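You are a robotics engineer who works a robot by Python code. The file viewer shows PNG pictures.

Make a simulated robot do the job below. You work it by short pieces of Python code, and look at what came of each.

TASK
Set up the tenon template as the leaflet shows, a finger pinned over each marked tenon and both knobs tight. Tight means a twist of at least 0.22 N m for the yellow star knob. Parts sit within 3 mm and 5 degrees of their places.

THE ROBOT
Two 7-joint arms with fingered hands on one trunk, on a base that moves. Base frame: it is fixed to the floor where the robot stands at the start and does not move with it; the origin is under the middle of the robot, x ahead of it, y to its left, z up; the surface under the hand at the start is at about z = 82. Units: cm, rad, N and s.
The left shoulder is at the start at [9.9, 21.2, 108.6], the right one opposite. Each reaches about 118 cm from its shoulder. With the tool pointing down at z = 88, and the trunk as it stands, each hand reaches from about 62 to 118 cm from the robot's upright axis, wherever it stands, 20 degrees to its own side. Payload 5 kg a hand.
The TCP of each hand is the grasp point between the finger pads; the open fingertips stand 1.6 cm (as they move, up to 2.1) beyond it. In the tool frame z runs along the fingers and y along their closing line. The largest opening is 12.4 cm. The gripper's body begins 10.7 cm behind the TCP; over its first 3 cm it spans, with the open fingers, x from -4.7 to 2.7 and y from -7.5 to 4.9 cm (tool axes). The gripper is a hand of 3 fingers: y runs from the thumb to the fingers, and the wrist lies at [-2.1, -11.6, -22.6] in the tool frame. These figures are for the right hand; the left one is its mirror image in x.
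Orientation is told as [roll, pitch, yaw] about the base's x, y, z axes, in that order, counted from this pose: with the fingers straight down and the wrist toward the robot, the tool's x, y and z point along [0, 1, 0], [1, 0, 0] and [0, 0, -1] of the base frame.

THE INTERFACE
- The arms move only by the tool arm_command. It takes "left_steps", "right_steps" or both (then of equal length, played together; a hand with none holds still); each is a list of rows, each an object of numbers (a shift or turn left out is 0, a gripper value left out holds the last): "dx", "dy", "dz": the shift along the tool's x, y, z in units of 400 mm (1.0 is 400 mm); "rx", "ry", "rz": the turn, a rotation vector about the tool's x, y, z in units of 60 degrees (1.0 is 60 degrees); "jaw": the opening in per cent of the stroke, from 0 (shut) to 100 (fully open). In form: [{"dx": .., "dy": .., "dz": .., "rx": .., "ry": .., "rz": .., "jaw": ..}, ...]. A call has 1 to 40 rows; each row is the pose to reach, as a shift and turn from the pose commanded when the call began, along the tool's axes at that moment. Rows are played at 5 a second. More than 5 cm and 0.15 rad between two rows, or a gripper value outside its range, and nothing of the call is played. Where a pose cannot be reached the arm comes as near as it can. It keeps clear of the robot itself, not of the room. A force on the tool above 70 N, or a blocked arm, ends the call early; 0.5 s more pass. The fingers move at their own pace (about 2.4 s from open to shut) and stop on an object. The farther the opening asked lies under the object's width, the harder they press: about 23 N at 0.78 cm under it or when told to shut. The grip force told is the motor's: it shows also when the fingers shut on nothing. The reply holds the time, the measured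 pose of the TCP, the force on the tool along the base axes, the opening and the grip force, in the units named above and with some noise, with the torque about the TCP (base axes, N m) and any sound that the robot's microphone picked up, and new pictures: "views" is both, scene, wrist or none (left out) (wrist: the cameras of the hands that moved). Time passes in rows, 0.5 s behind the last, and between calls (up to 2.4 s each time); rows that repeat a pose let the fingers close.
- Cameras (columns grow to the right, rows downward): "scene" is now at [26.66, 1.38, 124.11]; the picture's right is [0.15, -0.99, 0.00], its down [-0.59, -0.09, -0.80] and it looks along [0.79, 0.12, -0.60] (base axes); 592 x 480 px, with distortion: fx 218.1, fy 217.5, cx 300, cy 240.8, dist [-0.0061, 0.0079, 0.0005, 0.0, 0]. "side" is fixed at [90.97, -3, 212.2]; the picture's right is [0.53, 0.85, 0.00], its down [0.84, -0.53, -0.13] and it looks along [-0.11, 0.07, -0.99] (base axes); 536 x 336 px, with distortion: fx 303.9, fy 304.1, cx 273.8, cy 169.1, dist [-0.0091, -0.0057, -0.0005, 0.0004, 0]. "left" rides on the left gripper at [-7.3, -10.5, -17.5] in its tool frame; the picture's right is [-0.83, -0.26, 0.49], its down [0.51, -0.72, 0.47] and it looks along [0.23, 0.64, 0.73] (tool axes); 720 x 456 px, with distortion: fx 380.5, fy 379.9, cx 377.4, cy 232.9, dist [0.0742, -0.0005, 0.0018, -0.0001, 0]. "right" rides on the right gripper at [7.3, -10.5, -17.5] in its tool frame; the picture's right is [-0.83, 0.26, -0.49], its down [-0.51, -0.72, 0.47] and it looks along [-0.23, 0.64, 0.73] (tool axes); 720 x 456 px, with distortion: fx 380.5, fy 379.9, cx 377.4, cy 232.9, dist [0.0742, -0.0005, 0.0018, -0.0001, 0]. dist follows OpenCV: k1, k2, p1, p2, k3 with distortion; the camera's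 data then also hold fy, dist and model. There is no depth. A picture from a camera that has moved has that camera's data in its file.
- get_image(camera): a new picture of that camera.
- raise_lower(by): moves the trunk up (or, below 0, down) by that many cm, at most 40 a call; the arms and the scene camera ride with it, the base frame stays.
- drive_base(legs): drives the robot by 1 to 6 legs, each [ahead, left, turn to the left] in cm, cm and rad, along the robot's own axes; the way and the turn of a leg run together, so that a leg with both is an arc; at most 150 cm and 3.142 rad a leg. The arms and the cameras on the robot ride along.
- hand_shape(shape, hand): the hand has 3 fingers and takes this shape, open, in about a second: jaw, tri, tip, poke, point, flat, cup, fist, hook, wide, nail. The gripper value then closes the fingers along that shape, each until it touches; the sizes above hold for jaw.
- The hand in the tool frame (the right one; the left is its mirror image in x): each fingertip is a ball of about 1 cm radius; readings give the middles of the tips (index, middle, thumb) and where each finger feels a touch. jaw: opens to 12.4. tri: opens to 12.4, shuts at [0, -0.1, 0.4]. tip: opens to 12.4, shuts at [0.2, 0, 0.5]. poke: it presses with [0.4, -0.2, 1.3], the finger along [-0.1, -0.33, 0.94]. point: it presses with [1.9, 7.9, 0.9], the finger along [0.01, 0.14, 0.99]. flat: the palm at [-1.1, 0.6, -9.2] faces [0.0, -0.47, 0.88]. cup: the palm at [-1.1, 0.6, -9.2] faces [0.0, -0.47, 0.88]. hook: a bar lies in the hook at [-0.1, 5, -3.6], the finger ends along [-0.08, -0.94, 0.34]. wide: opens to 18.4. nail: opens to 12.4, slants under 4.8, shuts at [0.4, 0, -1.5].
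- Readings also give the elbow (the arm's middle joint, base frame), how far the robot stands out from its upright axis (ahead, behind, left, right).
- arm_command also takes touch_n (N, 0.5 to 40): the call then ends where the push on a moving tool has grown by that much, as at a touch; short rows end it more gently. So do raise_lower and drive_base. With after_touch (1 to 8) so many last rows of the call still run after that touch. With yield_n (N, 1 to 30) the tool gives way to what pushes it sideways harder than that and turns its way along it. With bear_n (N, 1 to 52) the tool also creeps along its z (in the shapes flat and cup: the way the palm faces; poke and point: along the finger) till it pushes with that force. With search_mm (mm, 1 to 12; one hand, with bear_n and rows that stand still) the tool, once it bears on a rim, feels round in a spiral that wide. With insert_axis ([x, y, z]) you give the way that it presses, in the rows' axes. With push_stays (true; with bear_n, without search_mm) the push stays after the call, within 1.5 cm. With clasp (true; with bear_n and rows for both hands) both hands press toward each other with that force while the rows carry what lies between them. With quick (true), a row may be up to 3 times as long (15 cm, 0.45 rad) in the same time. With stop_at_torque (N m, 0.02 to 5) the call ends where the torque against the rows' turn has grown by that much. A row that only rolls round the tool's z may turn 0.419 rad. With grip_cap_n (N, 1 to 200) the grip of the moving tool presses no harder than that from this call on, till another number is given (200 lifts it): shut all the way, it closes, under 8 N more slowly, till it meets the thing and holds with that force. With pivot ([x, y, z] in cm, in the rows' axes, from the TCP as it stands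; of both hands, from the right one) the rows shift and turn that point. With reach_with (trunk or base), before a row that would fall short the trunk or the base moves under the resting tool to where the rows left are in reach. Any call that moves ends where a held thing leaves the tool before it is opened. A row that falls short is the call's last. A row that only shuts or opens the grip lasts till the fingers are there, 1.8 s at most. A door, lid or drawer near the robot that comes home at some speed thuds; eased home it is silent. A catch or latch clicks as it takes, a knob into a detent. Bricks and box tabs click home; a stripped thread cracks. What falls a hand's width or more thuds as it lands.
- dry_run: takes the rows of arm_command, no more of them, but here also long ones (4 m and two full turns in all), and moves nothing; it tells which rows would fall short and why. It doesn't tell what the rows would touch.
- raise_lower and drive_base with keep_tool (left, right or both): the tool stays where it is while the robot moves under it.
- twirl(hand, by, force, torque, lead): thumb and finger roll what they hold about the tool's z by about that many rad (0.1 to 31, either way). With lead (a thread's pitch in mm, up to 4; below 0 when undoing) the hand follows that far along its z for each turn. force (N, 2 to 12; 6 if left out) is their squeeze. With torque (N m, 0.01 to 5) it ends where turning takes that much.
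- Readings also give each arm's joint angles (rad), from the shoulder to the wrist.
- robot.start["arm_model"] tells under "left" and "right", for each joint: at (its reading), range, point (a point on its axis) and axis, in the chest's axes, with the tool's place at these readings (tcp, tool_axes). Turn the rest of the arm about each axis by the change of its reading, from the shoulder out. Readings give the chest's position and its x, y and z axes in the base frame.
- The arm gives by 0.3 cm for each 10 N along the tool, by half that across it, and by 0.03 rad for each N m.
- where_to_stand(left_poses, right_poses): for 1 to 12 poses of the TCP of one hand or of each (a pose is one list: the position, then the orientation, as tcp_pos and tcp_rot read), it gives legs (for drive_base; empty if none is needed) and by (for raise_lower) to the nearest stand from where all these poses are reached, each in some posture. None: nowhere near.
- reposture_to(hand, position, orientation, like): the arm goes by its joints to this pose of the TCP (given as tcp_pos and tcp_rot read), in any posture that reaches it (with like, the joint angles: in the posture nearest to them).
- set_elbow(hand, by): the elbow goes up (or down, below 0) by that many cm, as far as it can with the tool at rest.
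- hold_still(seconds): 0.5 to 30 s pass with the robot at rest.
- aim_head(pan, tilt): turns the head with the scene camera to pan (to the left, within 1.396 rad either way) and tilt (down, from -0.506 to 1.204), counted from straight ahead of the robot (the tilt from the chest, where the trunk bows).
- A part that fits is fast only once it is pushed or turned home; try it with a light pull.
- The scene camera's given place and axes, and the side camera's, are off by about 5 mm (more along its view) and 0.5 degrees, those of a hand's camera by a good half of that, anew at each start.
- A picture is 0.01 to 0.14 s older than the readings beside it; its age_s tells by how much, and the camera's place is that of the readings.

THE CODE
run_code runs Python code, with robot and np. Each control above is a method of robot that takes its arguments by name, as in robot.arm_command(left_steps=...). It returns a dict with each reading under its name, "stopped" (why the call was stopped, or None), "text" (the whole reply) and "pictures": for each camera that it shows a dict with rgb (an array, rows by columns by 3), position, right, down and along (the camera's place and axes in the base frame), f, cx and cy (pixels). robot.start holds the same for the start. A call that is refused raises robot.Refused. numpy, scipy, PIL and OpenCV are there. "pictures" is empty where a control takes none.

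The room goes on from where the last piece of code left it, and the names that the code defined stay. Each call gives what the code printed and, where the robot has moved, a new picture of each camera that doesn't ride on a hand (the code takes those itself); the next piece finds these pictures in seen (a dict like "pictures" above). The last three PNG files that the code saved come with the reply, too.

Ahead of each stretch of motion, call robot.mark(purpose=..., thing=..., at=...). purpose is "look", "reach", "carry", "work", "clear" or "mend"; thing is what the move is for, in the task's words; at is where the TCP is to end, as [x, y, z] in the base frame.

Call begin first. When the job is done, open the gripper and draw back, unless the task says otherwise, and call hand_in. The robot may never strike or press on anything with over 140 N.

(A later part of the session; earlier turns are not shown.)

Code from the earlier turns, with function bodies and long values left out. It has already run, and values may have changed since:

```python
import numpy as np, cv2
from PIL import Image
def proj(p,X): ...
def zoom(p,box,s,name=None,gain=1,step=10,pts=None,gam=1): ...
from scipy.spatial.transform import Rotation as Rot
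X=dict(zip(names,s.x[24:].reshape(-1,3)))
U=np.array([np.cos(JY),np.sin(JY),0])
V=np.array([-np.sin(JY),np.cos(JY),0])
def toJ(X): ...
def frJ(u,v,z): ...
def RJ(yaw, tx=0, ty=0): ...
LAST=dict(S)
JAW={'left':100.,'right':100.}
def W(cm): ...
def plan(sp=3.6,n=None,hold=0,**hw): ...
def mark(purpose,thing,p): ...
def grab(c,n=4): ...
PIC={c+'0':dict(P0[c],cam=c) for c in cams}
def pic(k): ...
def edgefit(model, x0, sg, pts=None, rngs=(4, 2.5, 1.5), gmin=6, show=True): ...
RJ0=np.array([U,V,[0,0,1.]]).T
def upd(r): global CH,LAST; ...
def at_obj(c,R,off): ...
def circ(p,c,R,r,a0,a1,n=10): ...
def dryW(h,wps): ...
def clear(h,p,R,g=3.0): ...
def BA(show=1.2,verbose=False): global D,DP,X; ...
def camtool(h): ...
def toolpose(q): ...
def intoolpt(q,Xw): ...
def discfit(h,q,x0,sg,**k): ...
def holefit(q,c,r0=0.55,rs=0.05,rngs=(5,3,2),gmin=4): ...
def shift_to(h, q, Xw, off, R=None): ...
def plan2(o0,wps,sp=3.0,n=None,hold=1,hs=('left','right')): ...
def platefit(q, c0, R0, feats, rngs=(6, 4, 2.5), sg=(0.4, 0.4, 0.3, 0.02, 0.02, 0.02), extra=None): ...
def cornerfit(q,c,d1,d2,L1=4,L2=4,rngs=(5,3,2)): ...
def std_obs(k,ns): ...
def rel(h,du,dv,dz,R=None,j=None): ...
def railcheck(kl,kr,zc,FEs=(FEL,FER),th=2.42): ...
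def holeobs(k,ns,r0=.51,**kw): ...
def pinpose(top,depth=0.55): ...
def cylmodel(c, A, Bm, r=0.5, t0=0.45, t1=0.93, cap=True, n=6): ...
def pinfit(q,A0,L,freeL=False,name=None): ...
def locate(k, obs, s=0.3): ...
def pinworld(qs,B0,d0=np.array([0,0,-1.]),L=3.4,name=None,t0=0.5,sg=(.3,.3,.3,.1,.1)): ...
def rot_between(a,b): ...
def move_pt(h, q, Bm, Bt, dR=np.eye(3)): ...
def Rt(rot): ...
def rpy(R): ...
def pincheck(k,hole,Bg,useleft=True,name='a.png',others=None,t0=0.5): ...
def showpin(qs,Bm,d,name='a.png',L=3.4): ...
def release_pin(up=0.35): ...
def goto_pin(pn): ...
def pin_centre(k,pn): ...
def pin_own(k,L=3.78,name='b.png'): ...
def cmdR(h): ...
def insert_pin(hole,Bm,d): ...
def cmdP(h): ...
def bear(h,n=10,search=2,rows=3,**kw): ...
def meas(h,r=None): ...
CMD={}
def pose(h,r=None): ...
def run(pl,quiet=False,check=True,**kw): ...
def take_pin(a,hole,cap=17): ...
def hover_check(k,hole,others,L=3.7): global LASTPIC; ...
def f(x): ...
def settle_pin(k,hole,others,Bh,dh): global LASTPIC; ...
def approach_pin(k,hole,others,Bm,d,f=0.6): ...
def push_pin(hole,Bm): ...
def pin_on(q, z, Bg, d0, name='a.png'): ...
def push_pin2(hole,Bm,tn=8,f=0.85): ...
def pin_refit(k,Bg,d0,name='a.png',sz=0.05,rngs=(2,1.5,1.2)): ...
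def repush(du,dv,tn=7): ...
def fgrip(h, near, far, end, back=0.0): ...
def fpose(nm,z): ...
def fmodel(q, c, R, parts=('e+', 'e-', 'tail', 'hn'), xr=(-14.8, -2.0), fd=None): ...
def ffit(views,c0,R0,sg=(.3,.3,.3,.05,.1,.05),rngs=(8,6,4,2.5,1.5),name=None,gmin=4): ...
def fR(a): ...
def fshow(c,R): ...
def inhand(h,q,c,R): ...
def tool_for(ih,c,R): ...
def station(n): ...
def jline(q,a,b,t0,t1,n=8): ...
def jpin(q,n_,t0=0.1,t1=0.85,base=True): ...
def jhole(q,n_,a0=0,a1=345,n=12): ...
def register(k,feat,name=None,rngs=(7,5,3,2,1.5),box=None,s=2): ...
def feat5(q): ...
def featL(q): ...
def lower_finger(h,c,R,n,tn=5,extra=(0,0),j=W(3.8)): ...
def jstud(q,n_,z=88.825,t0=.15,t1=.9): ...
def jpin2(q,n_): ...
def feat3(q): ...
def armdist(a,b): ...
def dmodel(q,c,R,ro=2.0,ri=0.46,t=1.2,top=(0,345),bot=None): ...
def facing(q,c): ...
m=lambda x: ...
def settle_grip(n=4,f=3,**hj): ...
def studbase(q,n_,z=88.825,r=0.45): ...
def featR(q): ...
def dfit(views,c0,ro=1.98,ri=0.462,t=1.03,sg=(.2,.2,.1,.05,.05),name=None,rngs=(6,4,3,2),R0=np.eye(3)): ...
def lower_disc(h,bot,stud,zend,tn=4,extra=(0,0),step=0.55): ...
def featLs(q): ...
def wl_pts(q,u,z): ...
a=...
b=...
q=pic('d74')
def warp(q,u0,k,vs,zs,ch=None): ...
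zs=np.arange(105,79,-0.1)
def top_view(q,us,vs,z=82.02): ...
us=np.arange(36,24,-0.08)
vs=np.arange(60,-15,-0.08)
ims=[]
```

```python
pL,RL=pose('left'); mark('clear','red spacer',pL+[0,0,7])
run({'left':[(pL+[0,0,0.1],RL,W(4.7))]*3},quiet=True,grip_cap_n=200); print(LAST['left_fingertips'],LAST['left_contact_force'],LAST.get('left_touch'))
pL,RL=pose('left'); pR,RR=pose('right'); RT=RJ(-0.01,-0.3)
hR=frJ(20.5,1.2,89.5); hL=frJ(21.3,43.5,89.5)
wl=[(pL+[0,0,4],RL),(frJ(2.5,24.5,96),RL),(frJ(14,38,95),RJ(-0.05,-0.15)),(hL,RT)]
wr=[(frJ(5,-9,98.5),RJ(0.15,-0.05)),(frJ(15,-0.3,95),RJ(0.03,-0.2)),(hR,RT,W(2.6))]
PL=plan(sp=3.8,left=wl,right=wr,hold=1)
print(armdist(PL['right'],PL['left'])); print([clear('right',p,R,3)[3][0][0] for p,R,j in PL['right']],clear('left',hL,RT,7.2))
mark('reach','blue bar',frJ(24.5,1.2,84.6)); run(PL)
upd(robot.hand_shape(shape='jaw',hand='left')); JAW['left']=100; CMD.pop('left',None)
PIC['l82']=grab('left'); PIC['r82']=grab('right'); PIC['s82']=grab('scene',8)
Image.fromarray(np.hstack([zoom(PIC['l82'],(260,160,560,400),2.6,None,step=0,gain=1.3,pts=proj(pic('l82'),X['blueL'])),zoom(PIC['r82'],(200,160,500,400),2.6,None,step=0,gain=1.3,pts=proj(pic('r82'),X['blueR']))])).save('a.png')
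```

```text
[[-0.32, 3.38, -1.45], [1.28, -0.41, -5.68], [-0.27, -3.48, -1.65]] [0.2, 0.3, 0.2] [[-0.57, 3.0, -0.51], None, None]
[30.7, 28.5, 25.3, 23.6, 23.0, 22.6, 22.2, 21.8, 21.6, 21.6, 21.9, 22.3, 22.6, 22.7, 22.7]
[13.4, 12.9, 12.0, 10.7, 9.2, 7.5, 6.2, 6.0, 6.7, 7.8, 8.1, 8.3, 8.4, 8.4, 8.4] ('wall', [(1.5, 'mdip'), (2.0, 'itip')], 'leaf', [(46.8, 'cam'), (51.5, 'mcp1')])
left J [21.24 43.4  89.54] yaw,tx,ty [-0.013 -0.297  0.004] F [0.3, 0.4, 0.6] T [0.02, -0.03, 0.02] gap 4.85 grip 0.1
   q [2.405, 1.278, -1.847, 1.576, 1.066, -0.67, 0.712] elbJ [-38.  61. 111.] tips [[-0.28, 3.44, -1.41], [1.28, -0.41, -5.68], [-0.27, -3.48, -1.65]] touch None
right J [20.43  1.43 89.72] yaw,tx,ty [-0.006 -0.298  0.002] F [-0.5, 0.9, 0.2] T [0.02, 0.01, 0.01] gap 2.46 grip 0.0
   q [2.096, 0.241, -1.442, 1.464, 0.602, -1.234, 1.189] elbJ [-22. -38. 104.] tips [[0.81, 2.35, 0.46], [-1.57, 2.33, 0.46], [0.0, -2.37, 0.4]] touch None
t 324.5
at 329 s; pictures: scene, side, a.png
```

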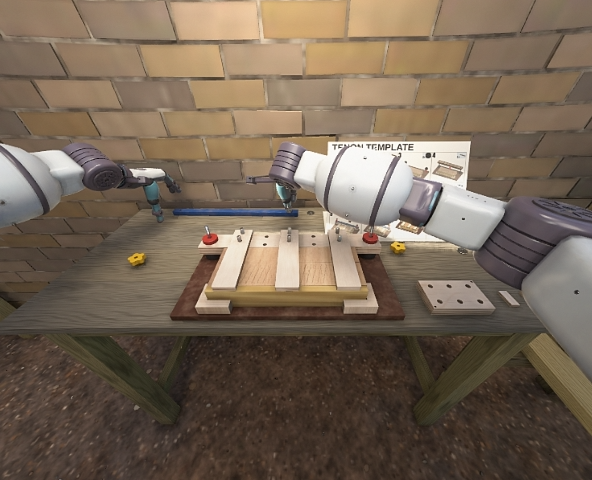

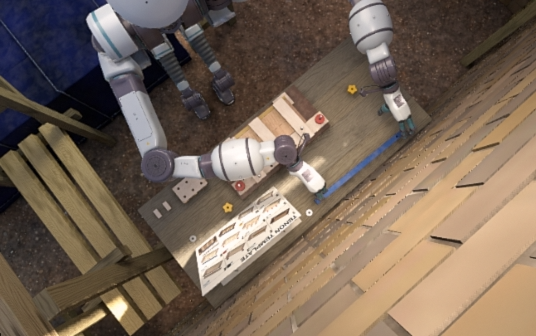

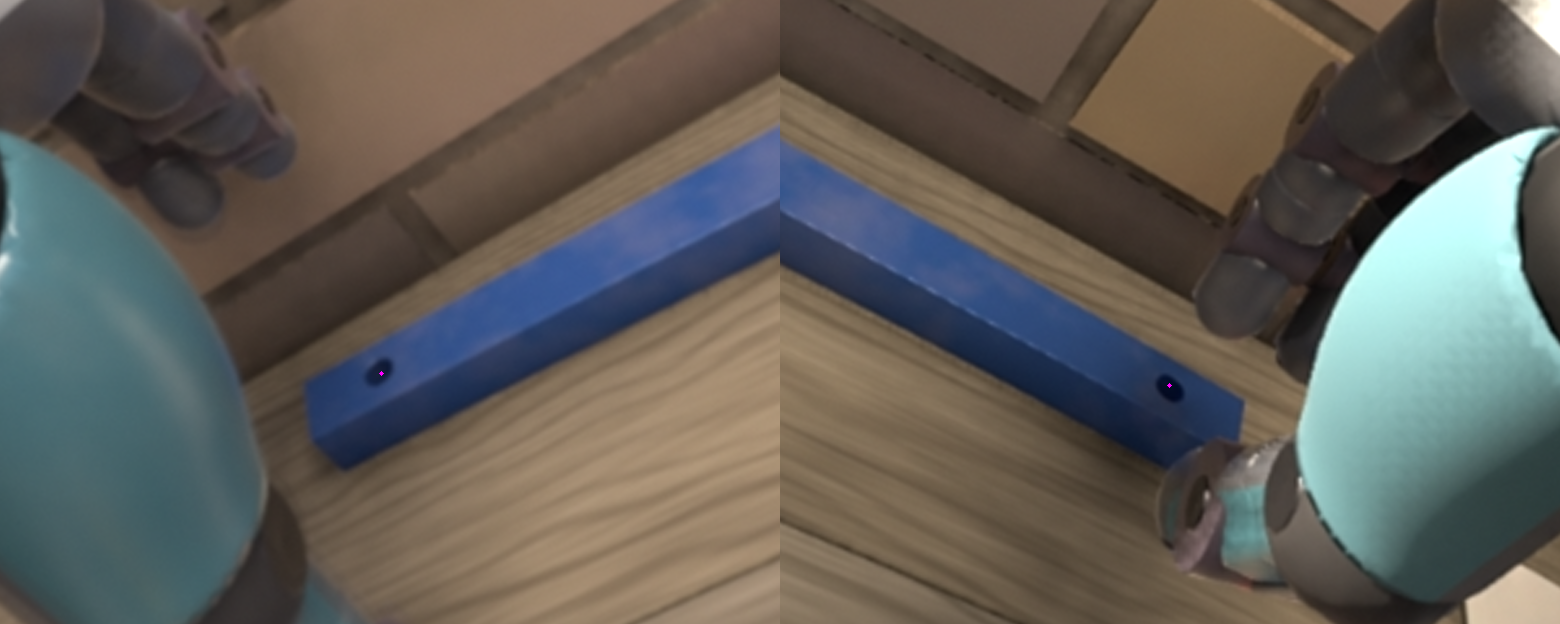

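```python
BD=dict(w=1.1,t=1.78,end=2.45,rh=0.45)
def bmodel(q,c,R,s,xr=(1.5,11),bd=None,parts=('n','f','b','h')):
    # bar frame: origin top of a hole, x = u-like (far), y along the bar (v-like); s=+1: the bar goes on toward +y
    bd=bd or BD; o=[]; ys=s*np.linspace(*xr,9)
    def seg(P,d): o.append((q,c+np.array(P)@R.T,np.tile(R@np.array(d,float),(len(P),1))))
    if 'n' in parts: seg([[-bd['w'],y,0] for y in ys],[0,1,0])
    if 'f' in parts: seg([[bd['w'],y,0] for y in ys],[0,1,0])
    if 'b' in parts: seg([[-bd['w'],y,-bd['t']] for y in ys],[0,1,0])
    if 'e' in parts: seg([[x,-s*bd['end'],0] for x in(-.8,-.4,0,.4,.8)],[1,0,0])
    if 'h' in parts: o.append(circ(q,c,R,bd['rh'],0,2*np.pi*11/12,12))
    return o
def m(x):
    a=X['blueL']+x[0:3]; b=X['blueR']+x[3:6]; y=(a-b)/np.linalg.norm(a-b); xx=np.cross(y,[0,0,1.]); xx/=np.linalg.norm(xx); R=np.array([xx,y,np.cross(xx,y)]).T; bd=dict(w=x[6],t=x[7],end=x[8],rh=x[9])
    return bmodel(pic('l82'),a,R,-1,bd=bd,parts='nfbhe')+bmodel(pic('r82'),b,R,1,bd=bd,parts='nfbhe')
x=edgefit(m,[0,0,0,0,0,0,1.1,1.78,2.45,.45],[.3,.3,.03,.3,.3,.03,.1,.1,.2,.05],rngs=(5,3,2,1.5),gmin=3); print(x)
bL=X['blueL']+x[0:3]; bR=X['blueR']+x[3:6]; print(toJ(bL),toJ(bR),np.linalg.norm(bL-bR)); BD=dict(w=x[6],t=x[7],end=x[8],rh=x[9])
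for h,k in(('left','l82'),('right','r82')): print(h,RJ0.T@(toolpose(pic(k))[0]-pose(h)[0]))
```

```text
res [('le', 0.0), ('le', -0.04), ('le', -0.23), ('le', 0.05), ('le', -0.01), ('ri', 0.07), ('ri', 0.08), ('ri', 0.09), ('ri', 0.16), ('ri', -0.04)]
[ 0.103  0.082  0.001 -0.123 -0.035 -0.001  1.158  1.683  2.481  0.438]
[26.966 43.868 83.809] [25.433  0.861 83.819] 43.03467973400403
left [-0.101 -0.048 -0.244]
right [-0.156  0.199  0.118]
at 332 s; pictures: scene, side
```

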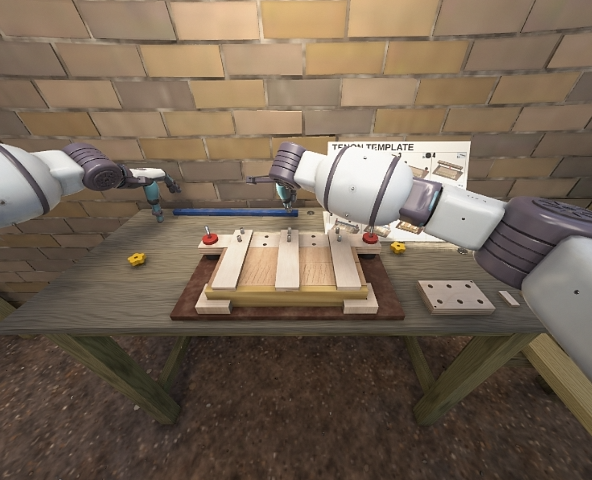

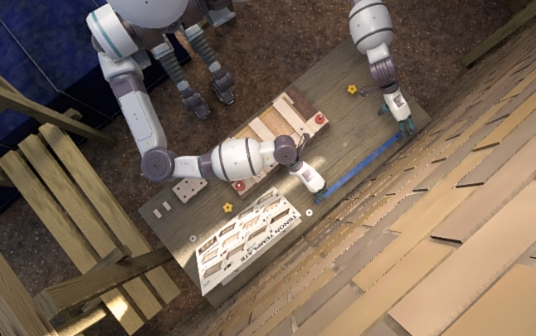

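```python
tR=shift_to('right',pic('r82'),bR+1.0*U+[0,0,1.3],[-0.35,2.36,0.46]); tL=shift_to('left',pic('l82'),bL+1.0*U+[0,0,1.3],[0.35,2.36,0.46])
print(toJ(tR[0]),toJ(tL[0]),clear('left',tL[0],tL[1],2.4),clear('right',tR[0],tR[1],2.4))
pL,RL=pose('left'); pR,RR=pose('right')
sh=[0.0,.03,.08,.16,.28,.45,.63,.8,.92,.98,1,1]; sz=[.02,.08,.17,.28,.4,.52,.64,.76,.87,.95,1,1]
mk=lambda p,t,R:[(np.r_[(p+(t-p)*a)[:2],(p+(t-p)*b)[2]],R,W(2.6)) for a,b in zip(sh,sz)]
run({'left':mk(pL,tL[0],RL),'right':mk(pR,tR[0],RR)},touch_n=6)
PIC['l83']=grab('left'); PIC['r83']=grab('right')
Image.fromarray(np.hstack([zoom(PIC['l83'],(280,200,500,400),3.4,None,step=0,gain=1.3),zoom(PIC['r83'],(260,200,480,400),3.4,None,step=0,gain=1.3)])).save('a.png')
zoom(grab('scene',8),(185,215,245,260),14,'b.png',step=0)
```

```text
[24.2    1.029 84.754] [25.672 43.596 85.101] ('wall', [(0.4, 'mpip'), (1.7, 'mdip')], 'leaf', [(45.5, 'cam'), (51.6, 'mcp1')]) ('wall', [(1.9, 'mpip'), (3.2, 'ipip')], 'leaf', [(8.2, 'mcp2'), (8.8, 'mpip')])
left J [25.37 43.53 84.79] yaw,tx,ty [-0.013 -0.296  0.004] F [-0.4, 0.0, -0.1] T [0.0, 0.01, -0.01] gap 2.58 grip 0.0
   q [2.342, 1.187, -1.88, 1.438, 1.072, -0.567, 0.721] elbJ [-34.  59. 110.] tips [[-0.86, 2.32, 0.55], [1.44, 2.29, 0.51], [-0.03, -2.36, 0.38]] touch None
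right J [24.12  1.31 84.79] yaw,tx,ty [-0.004 -0.296  0.002] F [-0.9, 0.0, 0.3] T [0.02, -0.03, 0.03] gap 2.46 grip 0.1
   q [2.054, 0.197, -1.463, 1.33, 0.571, -1.133, 1.166] elbJ [-21. -35. 102.] tips [[0.81, 2.35, 0.46], [-1.57, 2.33, 0.46], [0.0, -2.37, 0.4]] touch None
t 339.2
at 339 s; pictures: scene, side, a.png, b.png
```

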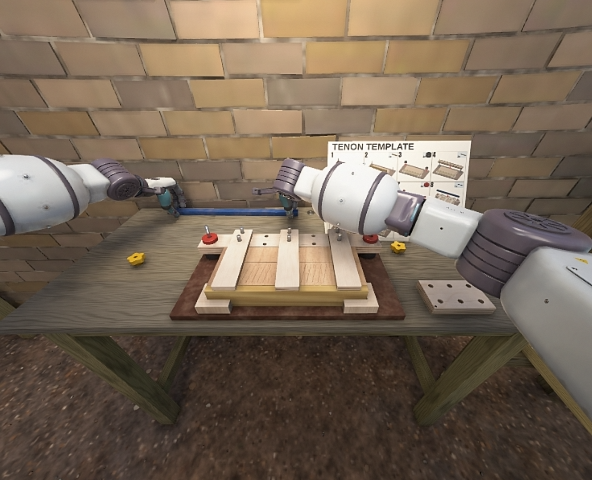

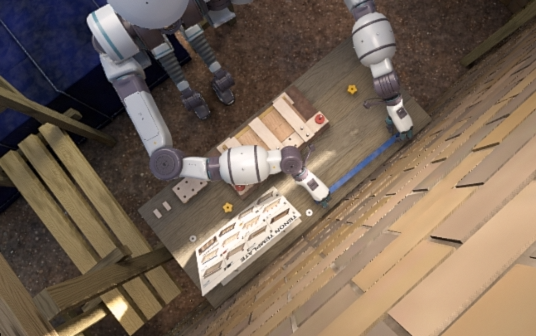

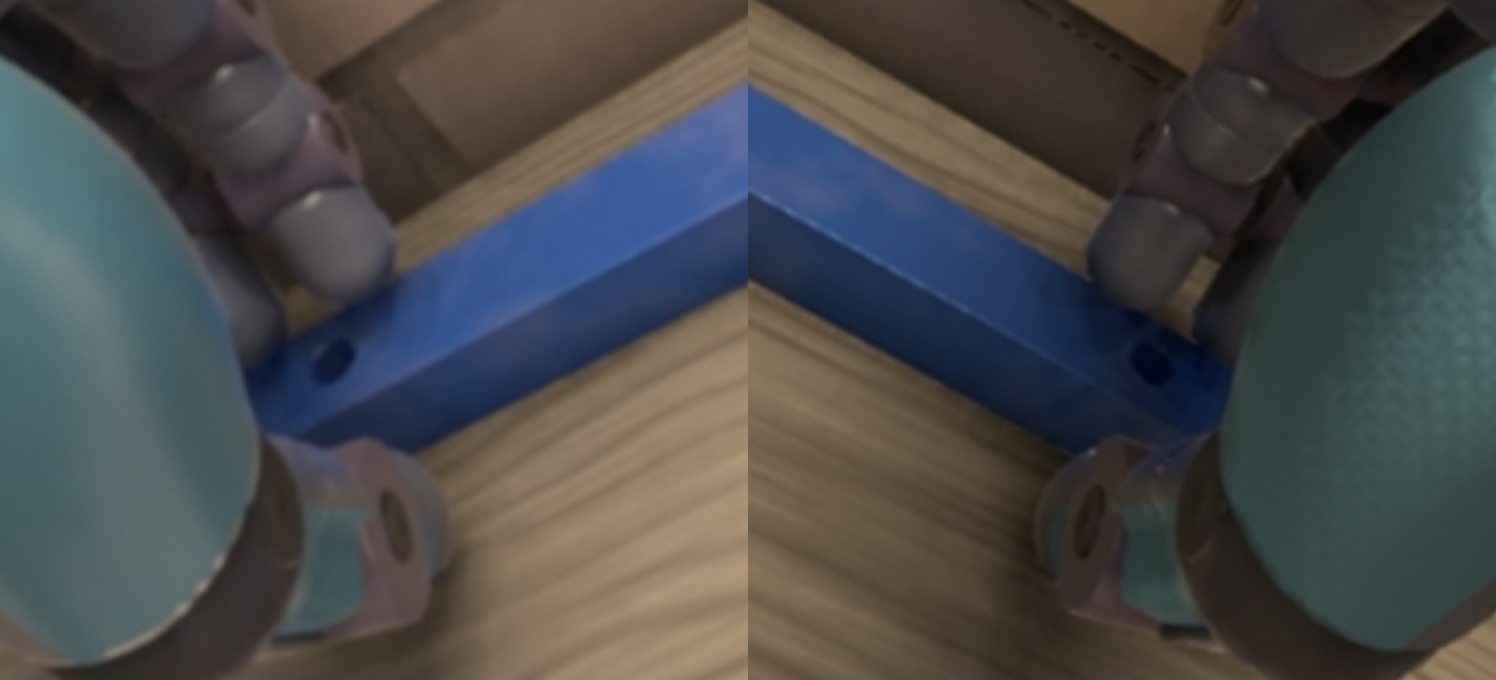

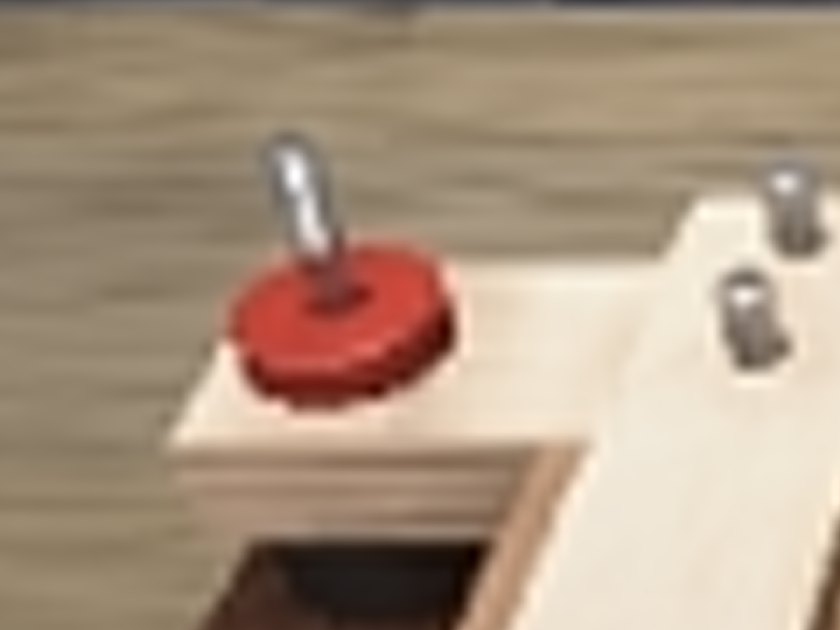

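```python
ax=pose('right')[1].T@np.array([0,0,-1.])
fs=[0,0,0,.06,.2,.4,.6,.8,.94,1,1]
mark('work','blue bar',pose('right')[0]-2.5*U)
run({'left':[rel('left',-4.0*f,0,0,j=W(2.6)) for f in fs],'right':[rel('right',-2.5*f,0,0,j=W(2.6)) for f in fs]},bear_n=6,insert_axis=[float(x) for x in ax])
PIC['l84']=grab('left'); PIC['r84']=grab('right')
Image.fromarray(np.hstack([zoom(PIC['l84'],(280,200,500,400),3.4,None,step=0,gain=1.3),zoom(PIC['r84'],(260,200,480,400),3.4,None,step=0,gain=1.3)])).save('a.png')
```

```text
left J [21.41 43.4  84.21] yaw,tx,ty [-0.013 -0.297  0.004] F [1.5, 0.9, 4.7] T [-0.04, 0.05, -0.01] gap 2.67 grip 0.0
   q [2.323, 1.271, -1.854, 1.567, 0.979, -0.599, 0.794] elbJ [-38.  61. 110.] tips [[-0.79, 2.21, 0.38], [1.65, 2.22, 0.52], [-0.03, -2.12, 0.33]] touch [None, None, [-0.48, -2.5, 1.58]]
right J [21.61  1.15 84.77] yaw,tx,ty [-0.01  -0.307  0.005] F [1.7, -0.7, 7.0] T [0.15, -0.16, -0.05] gap 2.55 grip 0.1
   q [2.035, 0.23, -1.457, 1.421, 0.536, -1.175, 1.204] elbJ [-22. -37. 101.] tips [[0.9, 2.55, 0.59], [-1.57, 2.33, 0.46], [0.0, -2.37, 0.4]] touch [[1.47, 2.58, 1.75], None, None]
t 341.9
at 342 s; pictures: scene, side, a.png
```

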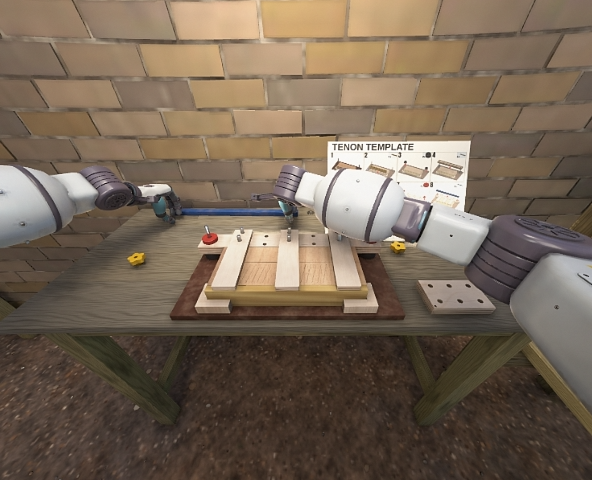

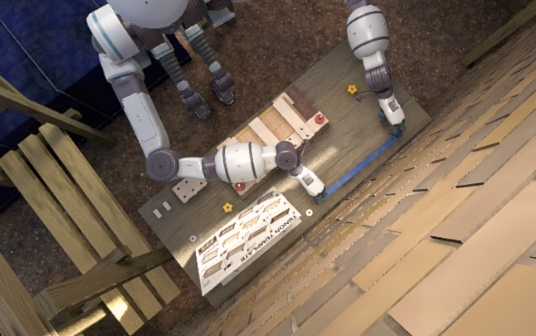

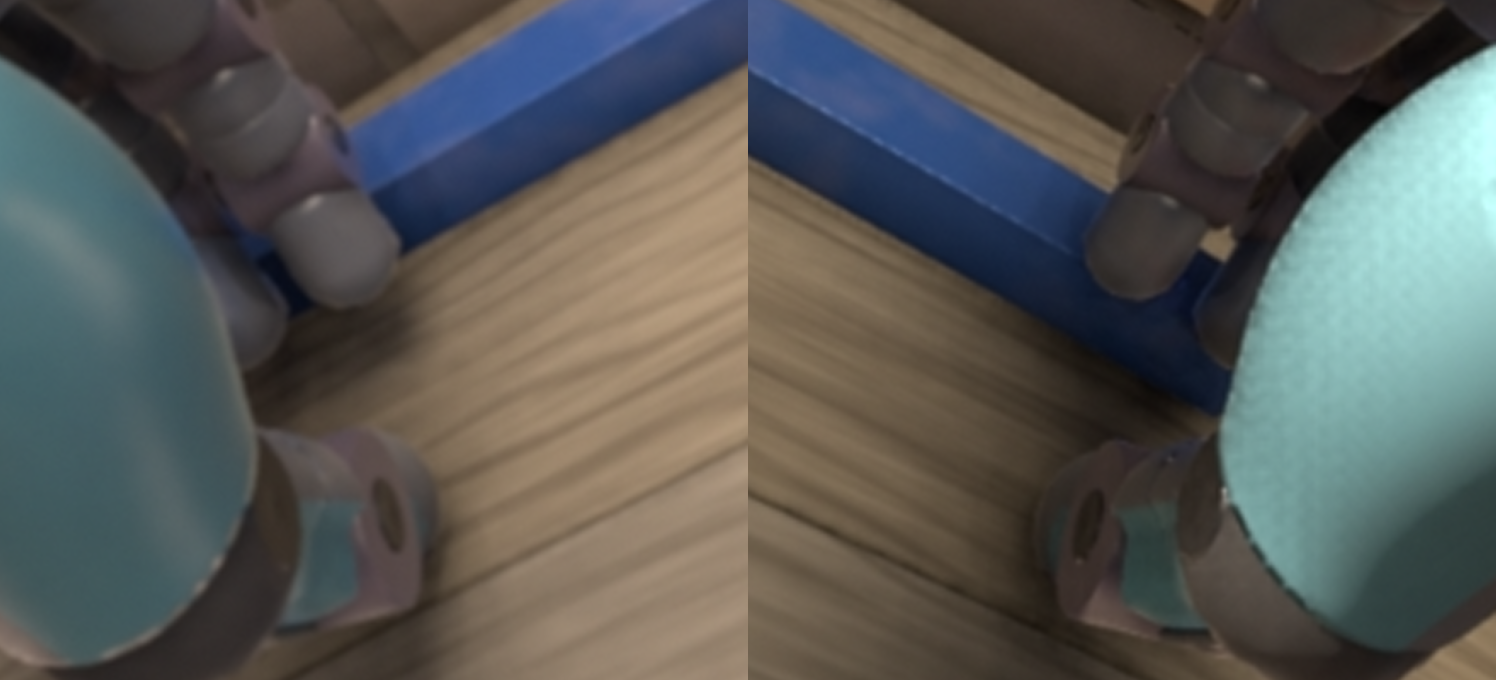

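```python
PIC['d84']=grab('side',8); PIC['s84']=grab('scene',8)
def barfit(views,a0,b0,sg=(.4,.1,.03),name=None,rngs=(7,5,3,2,1.5)):
    # views: (picture, end 'L'/'R', range, parts)
    def ps(x):
        a=a0+RJ0@x[0:3]; b=b0+RJ0@np.r_[x[3],x[1],x[4]]; y=(a-b)/np.linalg.norm(a-b); xx=np.cross(y,[0,0,1.]); xx/=np.linalg.norm(xx); R=np.array([xx,y,np.cross(xx,y)]).T
        return a,b,R@Rot.from_rotvec([0,x[5],0]).as_matrix()
    def m(x):
        a,b,R=ps(x); o=[]
        for q,e,xr,parts in views: o+=bmodel(q,a if e=='L' else b,R,-1 if e=='L' else 1,xr,parts=parts)
        return o
    x=edgefit(m,np.zeros(6),[sg[0],sg[1],sg[2],sg[0],sg[2],sg[3] if len(sg)>3 else 0.003],rngs=rngs,gmin=3); a,b,R=ps(x)
    if name:
        ims=[]
        for q in {id(v[0]):v[0] for v in views}.values():
            uv=np.vstack([proj(q,Xs) for q_,Xs,ds in m(x) if q_ is q]); lo=uv.min(0)-25; hi=uv.max(0)+25; s=min(500/(hi[1]-lo[1]),700/(hi[0]-lo[0]))
            im=zoom(q,np.r_[lo,hi],s,None,step=0,pts=uv,gain=1.3); ims.append(np.pad(im,((0,max(0,510-im.shape[0])),(0,4),(0,0)))[:510])
        Image.fromarray(np.hstack(ims)).save(name)
    print('L',toJ(a),'R',toJ(b),'roll %.3f'%x[5]); return a,b,R
a,b,R=barfit([(pic('l84'),'L',(3,11),'nfb'),(pic('r84'),'R',(3,11),'nfb')],bL-0.5*U,bR-0.5*U,name='a.png',rngs=(9,7,5,3,2))
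for h,k in(('left','l84'),('right','r84')): print(h,RJ0.T@(toolpose(pic(k))[0]-pose(h)[0]),toJ(pose(h)[0]))
```

```text
res [('le', 0.07), ('le', -0.05), ('le', 0.16), ('ri', -0.09), ('ri', -0.34), ('ri', 0.11)]
L [26.737 43.867 83.815] R [25.774  0.86  83.83 ] roll -0.001
left [-0.163 -0.046  0.223] [21.411 43.522 83.959]
right [0.189 0.049 0.487] [21.564  1.255 84.174]
at 342 s; pictures: scene, side, a.png
```

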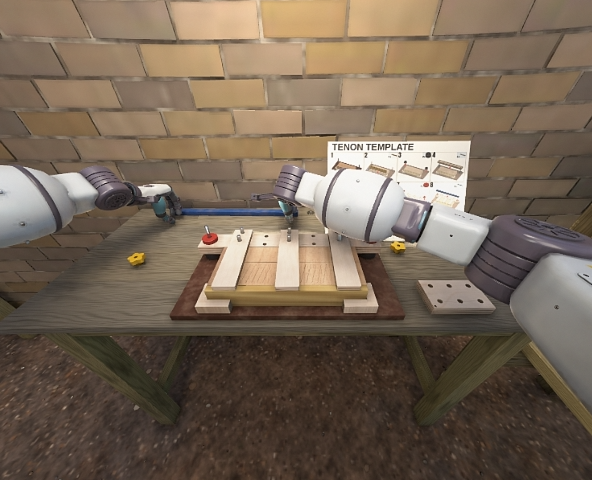

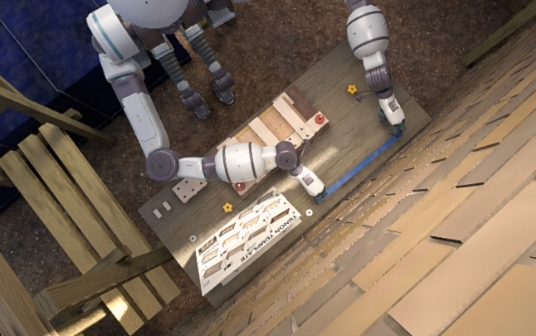

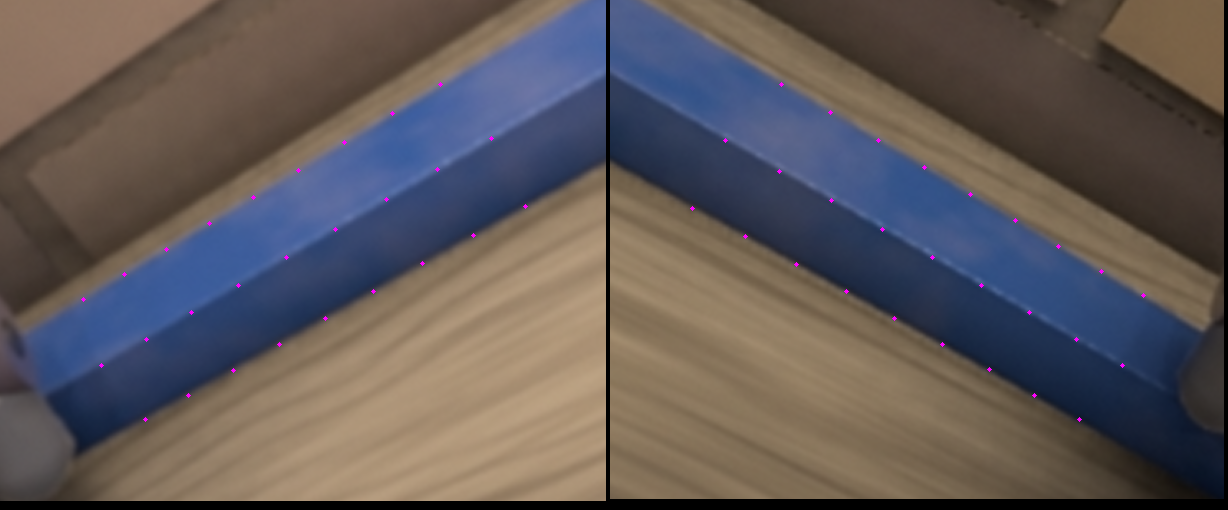

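```python
bL,bR=frJ(26.8,43.87,83.81),frJ(25.65,0.86,83.82)
pL,RL=pose('left'); pR,RR=pose('right')
RLh=RJ(0.3,-0.3); RRh=RJ(-0.02,-0.3)
tL=at_obj(bL+2.1*U+1.65*V+[0,0,0.75],RLh,[-0.85,2.32,0.5])+RJ0@np.array([0.2,0.05,0.15]); tR=at_obj(bR+2.15*U+[0,0,0.75],RRh,[-0.35,2.35,0.46])+RJ0@np.array([0.08,-0.2,-0.08])
print(toJ(tL),toJ(tR),clear('left',tL-0.2*U,RLh,2.4),clear('right',tR,RRh,2.4))
wl=[(pL+[0,0,1.9]+0.4*U,RL),(tL+[0,0,1.5]-1.2*U,RLh),(tL+[0,0,.8],RLh),(tL,RLh)]
wr=[(pR+[0,0,1.3]+0.2*U,RR),(tR+[0,0,1.4]-0.9*U,RRh),(tR+[0,0,.8],RRh),(tR,RRh)]
mark('mend','blue bar',tR)
run(plan(sp=1.6,left=wl,right=wr,hold=1),touch_n=10)
PIC['l85']=grab('left'); PIC['r85']=grab('right')
Image.fromarray(np.hstack([zoom(PIC['l85'],(280,200,500,400),3.4,None,step=0,gain=1.3),zoom(PIC['r85'],(260,200,480,400),3.4,None,step=0,gain=1.3)])).save('a.png')
a,b,R=barfit([(pic('l85'),'L',(1,11),'nfbh'),(pic('r85'),'R',(1.5,11),'nfbh')],bL,bR)
for h,k,e in(('left','l85',a),('right','r85',b)):
    pc,Rc_=toolpose(pic(k)); print(h,np.round([RJ0.T@(pc+Rc_@np.array(t)-e) for t in LAST[h+'_fingertips']],2))
```

```text
[26.59  45.683 84.502] [25.506  1.058 84.235] ('wall', [(0.4, 'mpip'), (0.8, 'ipip')], 'leaf', [(42.9, 'cam'), (48.1, 'wrist')]) ('wall', [(0.6, 'mpip'), (1.9, 'ipip')], 'leaf', [(8.3, 'mcp2'), (8.6, 'wrist')])
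left J [26.6  45.67 84.62] yaw,tx,ty [ 0.297 -0.299 -0.002] F [0.2, -0.4, -0.2] T [0.02, -0.01, -0.02] gap 2.58 grip 0.1
   q [2.285, 1.141, -1.815, 1.433, 0.791, -0.803, 1.136] elbJ [-32.  57. 110.] tips [[-0.79, 2.21, 0.38], [1.65, 2.22, 0.52], [-0.04, -2.35, 0.43]] touch None
right J [25.6   1.09 84.47] yaw,tx,ty [-0.014 -0.296  0.001] F [-1.2, 0.2, 2.4] T [-0.03, 0.07, 0.04] gap 2.65 grip 0.1
   q [2.037, 0.173, -1.445, 1.271, 0.562, -1.114, 1.14] elbJ [-21. -34. 101.] tips [[0.98, 2.27, 0.48], [-1.57, 2.33, 0.46], [0.0, -2.37, 0.4]] touch [None, None, [0.48, -2.74, 1.55]]
t 346.1
res [('le', -0.23), ('le', 0.08), ('le', 0.04), ('le', -0.21), ('ri', 0.05), ('ri', -0.08), ('ri', 0.2), ('ri', -0.24)]
L [27.054 43.859 83.709] R [25.575  0.849 83.81 ] roll 0.001
left [[ 2.06  1.65  1.01]
 [ 1.4   4.    0.87]
 [-2.32  1.11 -0.38]]
right [[ 2.29  1.23  0.76]
 [ 2.3  -1.32  0.8 ]
 [-2.19  0.32 -0.51]]
at 346 s; pictures: scene, side, a.png
```

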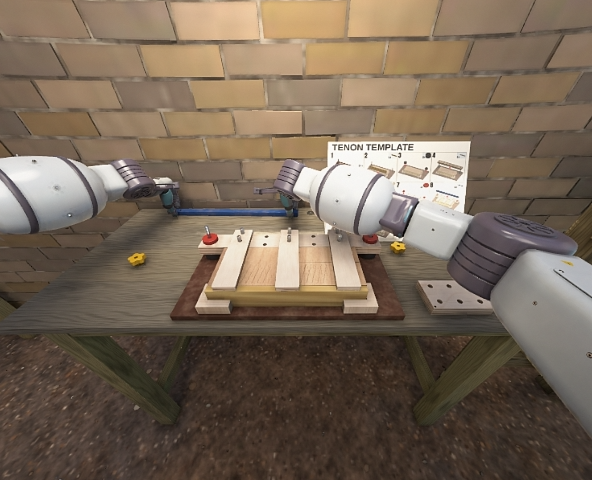

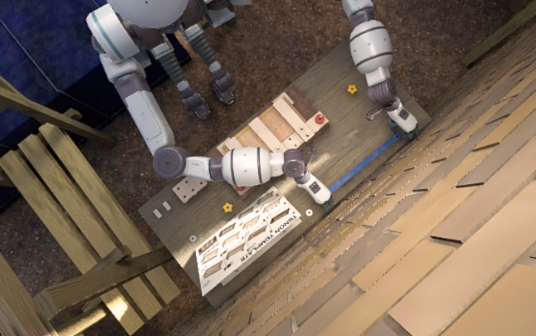

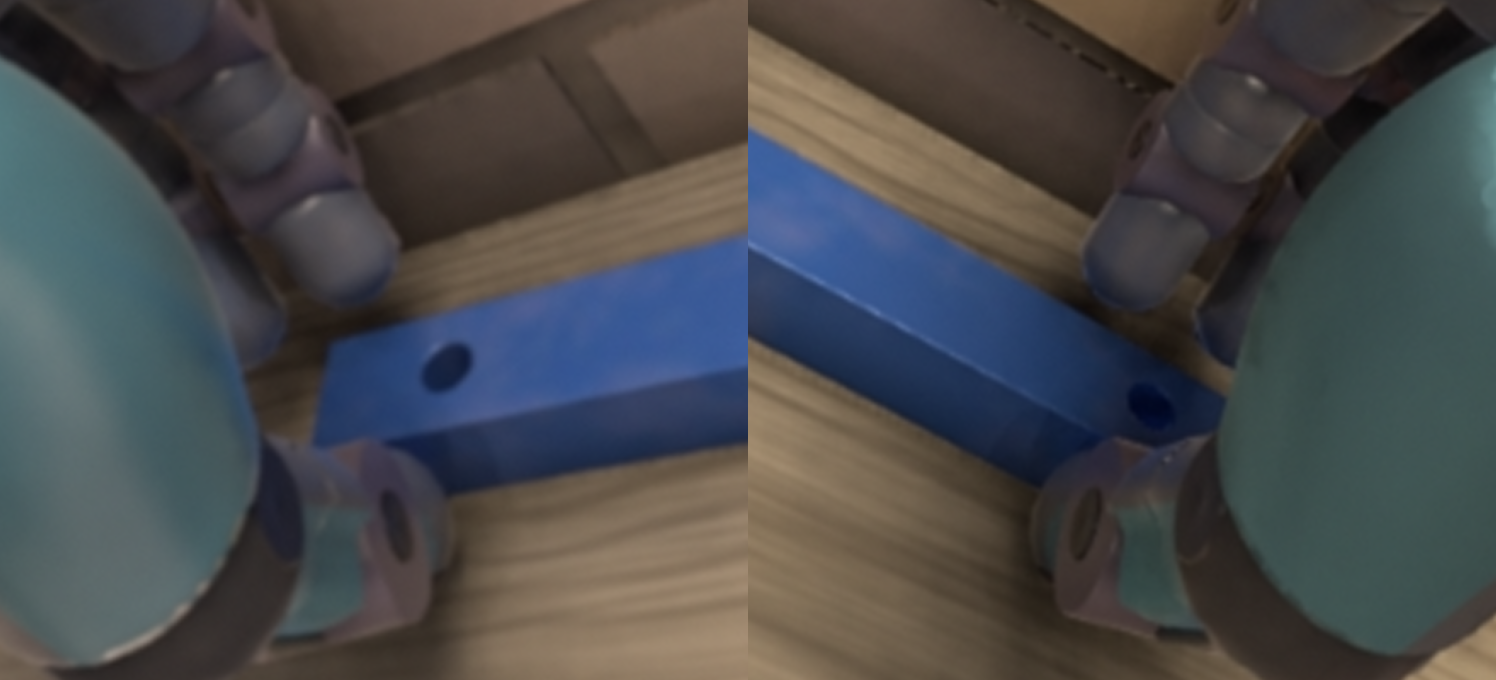

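```python
fs=[0.02,.08,.2,.36,.53,.7,.85,.95,1,1]
def dragrows(h,piv,du,yaw0,dz0):
    p,R=pose(h); P0=p+R@np.array(piv); th=np.array([0,-2.7,1.55]); zt=(p+R@th)[2]+dz0; o=[]
    for f in fs:
        Rn=RJ(yaw0*(1-f),-0.3*(1-f)); pn=P0-du*f*U-Rn@np.array(piv); pn[2]=zt+0.22*f-(Rn@th)[2]; o.append((pn,Rn,W(2.6)))
    return o
PL={'left':dragrows('left',[-0.8,2.25,0.45],4.0,0.3,-0.15),'right':dragrows('right',[-0.3,2.3,0.47],2.8,-0.02,0.12)}
print([(toJ(p).round(2).tolist(),clear('left',p,R,2.4)[1][0][0]) for p,R,j in PL['left'][::3]]); print([(toJ(p).round(2).tolist(),clear('right',p,R,2.4)[1][0][0]) for p,R,j in PL['right'][::3]])
mark('work','blue bar',PL['right'][-1][0]); run(PL)
PIC['l86']=grab('left'); PIC['r86']=grab('right')
Image.fromarray(np.hstack([zoom(PIC['l86'],(280,200,500,400),3.4,None,step=0,gain=1.3),zoom(PIC['r86'],(260,200,480,400),3.4,None,step=0,gain=1.3)])).save('a.png')
a,b,R=barfit([(pic('l86'),'L',(1,11),'nfbh'),(pic('r86'),'R',(2,11),'nfbh')],frJ(23.1,43.87,83.8),frJ(23.1,0.86,83.8),name='b.png',rngs=(9,7,5,3,2))
for h,k,e in(('left','l86',a),('right','r86',b)):
    pc,Rc_=toolpose(pic(k)); print(h,np.round([RJ0.T@(pc+Rc_@np.array(t)-e) for t in LAST[h+'_fingertips']],2))
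```

```text
[([26.51, 45.7, 84.34], 0.3), ([25.16, 45.94, 84.19], 0.7), ([23.31, 46.29, 83.93], 1.5), ([22.76, 46.39, 83.84], 1.7)]
[([25.45, 1.06, 84.35], 0.6), ([24.48, 1.04, 84.19], 1.0), ([23.14, 1.02, 83.93], 1.6), ([22.74, 1.01, 83.85], 1.7)]
left J [22.75 46.58 84.02] yaw,tx,ty [-0.001  0.     0.001] F [0.2, 0.2, -0.8] T [0.04, -0.03, 0.01] gap 2.58 grip 0.0
   q [2.335, 1.138, -1.817, 1.283, 1.44, -0.852, 0.37] elbJ [-32.  57. 111.] tips [[-0.79, 2.21, 0.38], [1.65, 2.22, 0.52], [-0.04, -2.35, 0.43]] touch None
right J [22.71  1.06 83.91] yaw,tx,ty [-0.002 -0.001 -0.002] F [1.7, -0.2, -0.2] T [0.01, -0.02, 0.01] gap 2.66 grip 0.1
   q [2.073, 0.126, -1.395, 1.152, 0.881, -1.25, 0.923] elbJ [-20. -32. 103.] tips [[0.98, 2.27, 0.48], [-1.52, 2.21, 0.42], [-0.09, -2.42, 0.22]] touch [[0.86, 1.28, 0.48], [-1.47, 1.29, 0.54], None]
t 348.8
res [('le', 0.04), ('le', 0.1), ('le', -0.13), ('le', -0.35), ('ri', 0.01), ('ri', 0.01), ('ri', 0.17), ('ri', -0.37)]
L [23.066 43.91  83.736] R [23.088  0.9   83.597] roll -0.000
left [[ 1.89  1.68 -0.27]
 [ 1.9   4.12 -0.42]
 [-2.67  2.43 -0.32]]
right [[ 1.89  1.14 -0.23]
 [ 1.83 -1.36 -0.16]
 [-2.8   0.09  0.02]]
at 349 s; pictures: scene, side, a.png, b.png
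```

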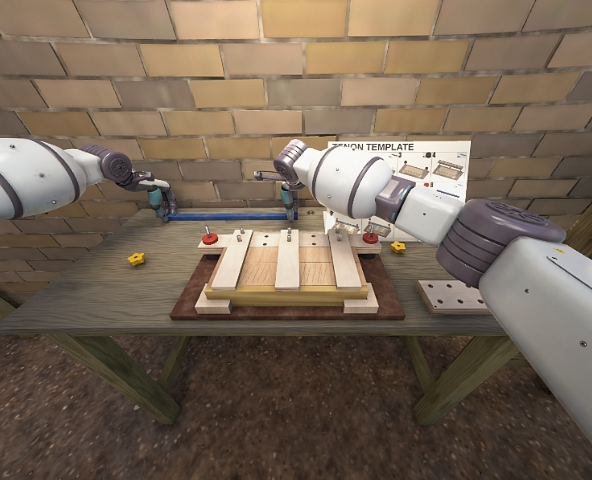

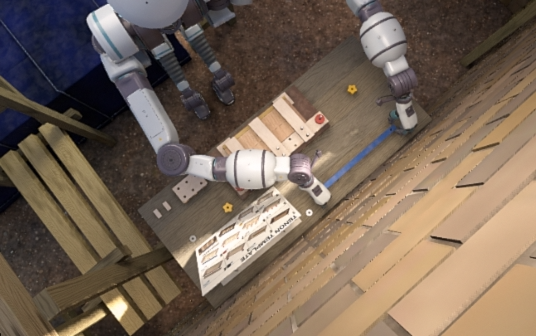

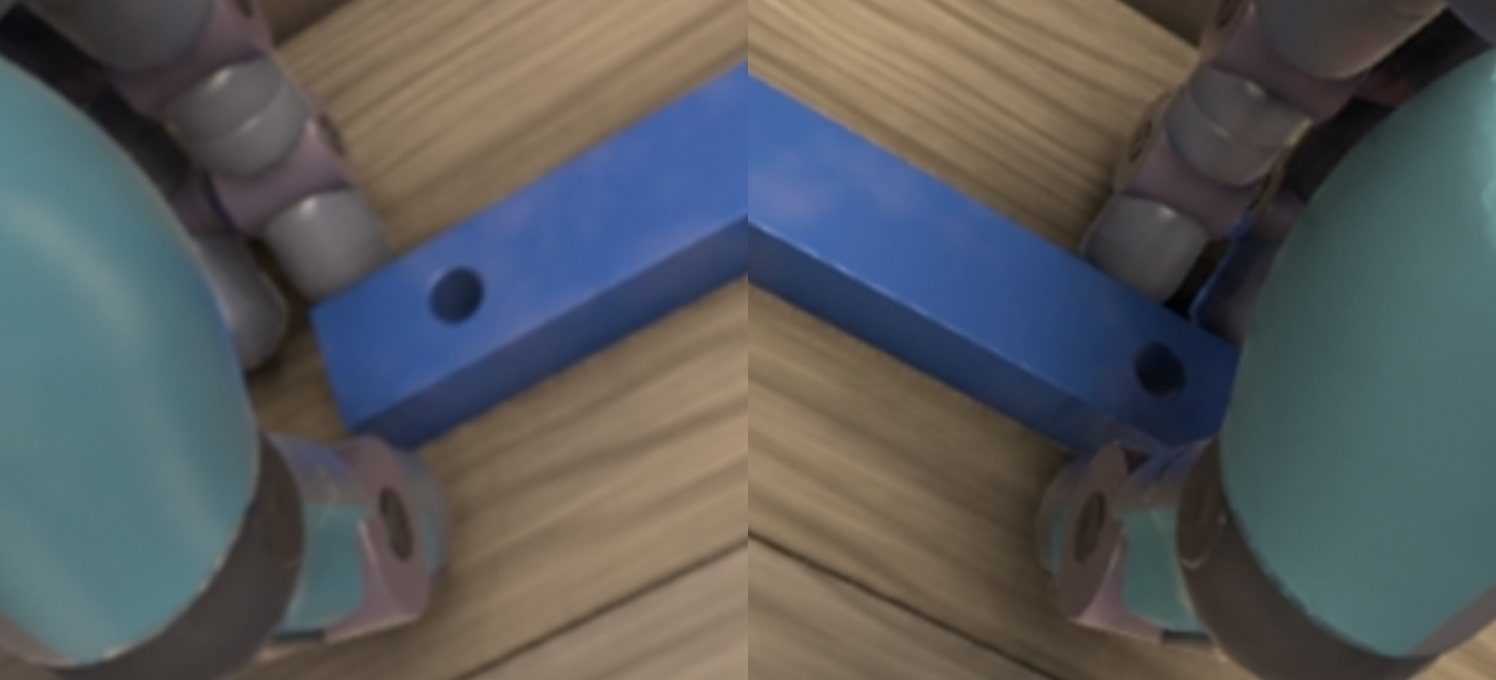

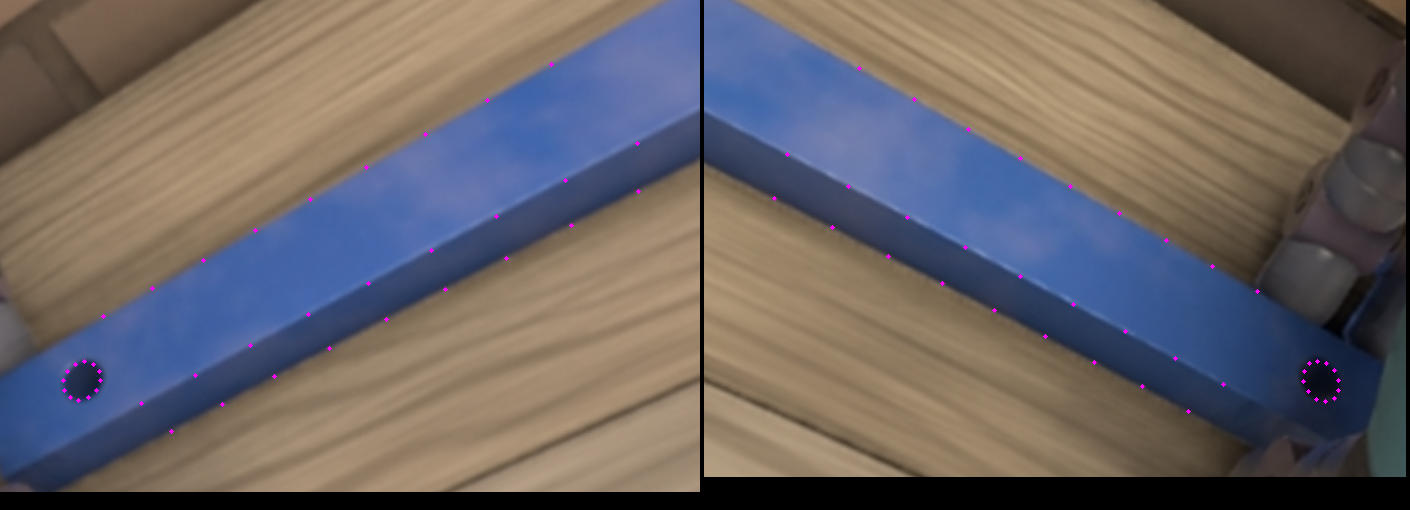

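```python
mark('reach','blue bar',pose('right')[0])
fs=[(.6,.02),(1,.15),(1,.45),(1,.78),(1,.96),(1,1)]
run({'left':[rel('left',0.3*f,-2.72*g_,-0.15*g_,j=W(3.0)) for f,g_ in fs],'right':[rel('right',0.2*f,0.15*g_,-0.08*g_,j=W(2.6)) for f,g_ in fs]},quiet=True)
settle_grip(n=3,f=3,left=W(1.2),right=W(1.2))
PIC['l87']=grab('left'); PIC['r87']=grab('right')
Image.fromarray(np.hstack([zoom(PIC['l87'],(280,200,500,400),3.4,None,step=0,gain=1.3),zoom(PIC['r87'],(260,200,480,400),3.4,None,step=0,gain=1.3)])).save('a.png')
```

```text
left J [22.98 43.67 83.61] yaw,tx,ty [-0.001  0.     0.001] F [-0.1, 0.12, 2.43] T [-0.05, 0.04, -0.01] gap 1.79 grip 17.9
   q [2.325, 1.119, -1.808, 1.318, 1.395, -0.859, 0.44] elbJ [-31.  57. 110.] tips [[-0.83, 1.86, 0.54], [1.61, 1.87, 0.43], [0.0, -1.91, 0.34]] touch [[-0.71, 1.24, 0.5], [1.6, 1.29, 0.33], [-0.18, -1.29, 0.48]]
right J [22.95  0.97 83.6 ] yaw,tx,ty [-0.003 -0.003  0.002] F [0.66, 0.29, 2.35] T [0.05, -0.08, -0.05] gap 1.76 grip 20.3
   q [2.07, 0.119, -1.393, 1.138, 0.876, -1.241, 0.92] elbJ [-20. -32. 103.] tips [[0.87, 1.84, 0.52], [-1.63, 1.82, 0.51], [-0.04, -2.02, 0.37]] touch [[1.02, 1.24, 0.71], [-1.56, 1.1, 0.37], [0.01, -1.13, 0.42]]
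t 352.6
at 353 s; pictures: scene, side, a.png
```

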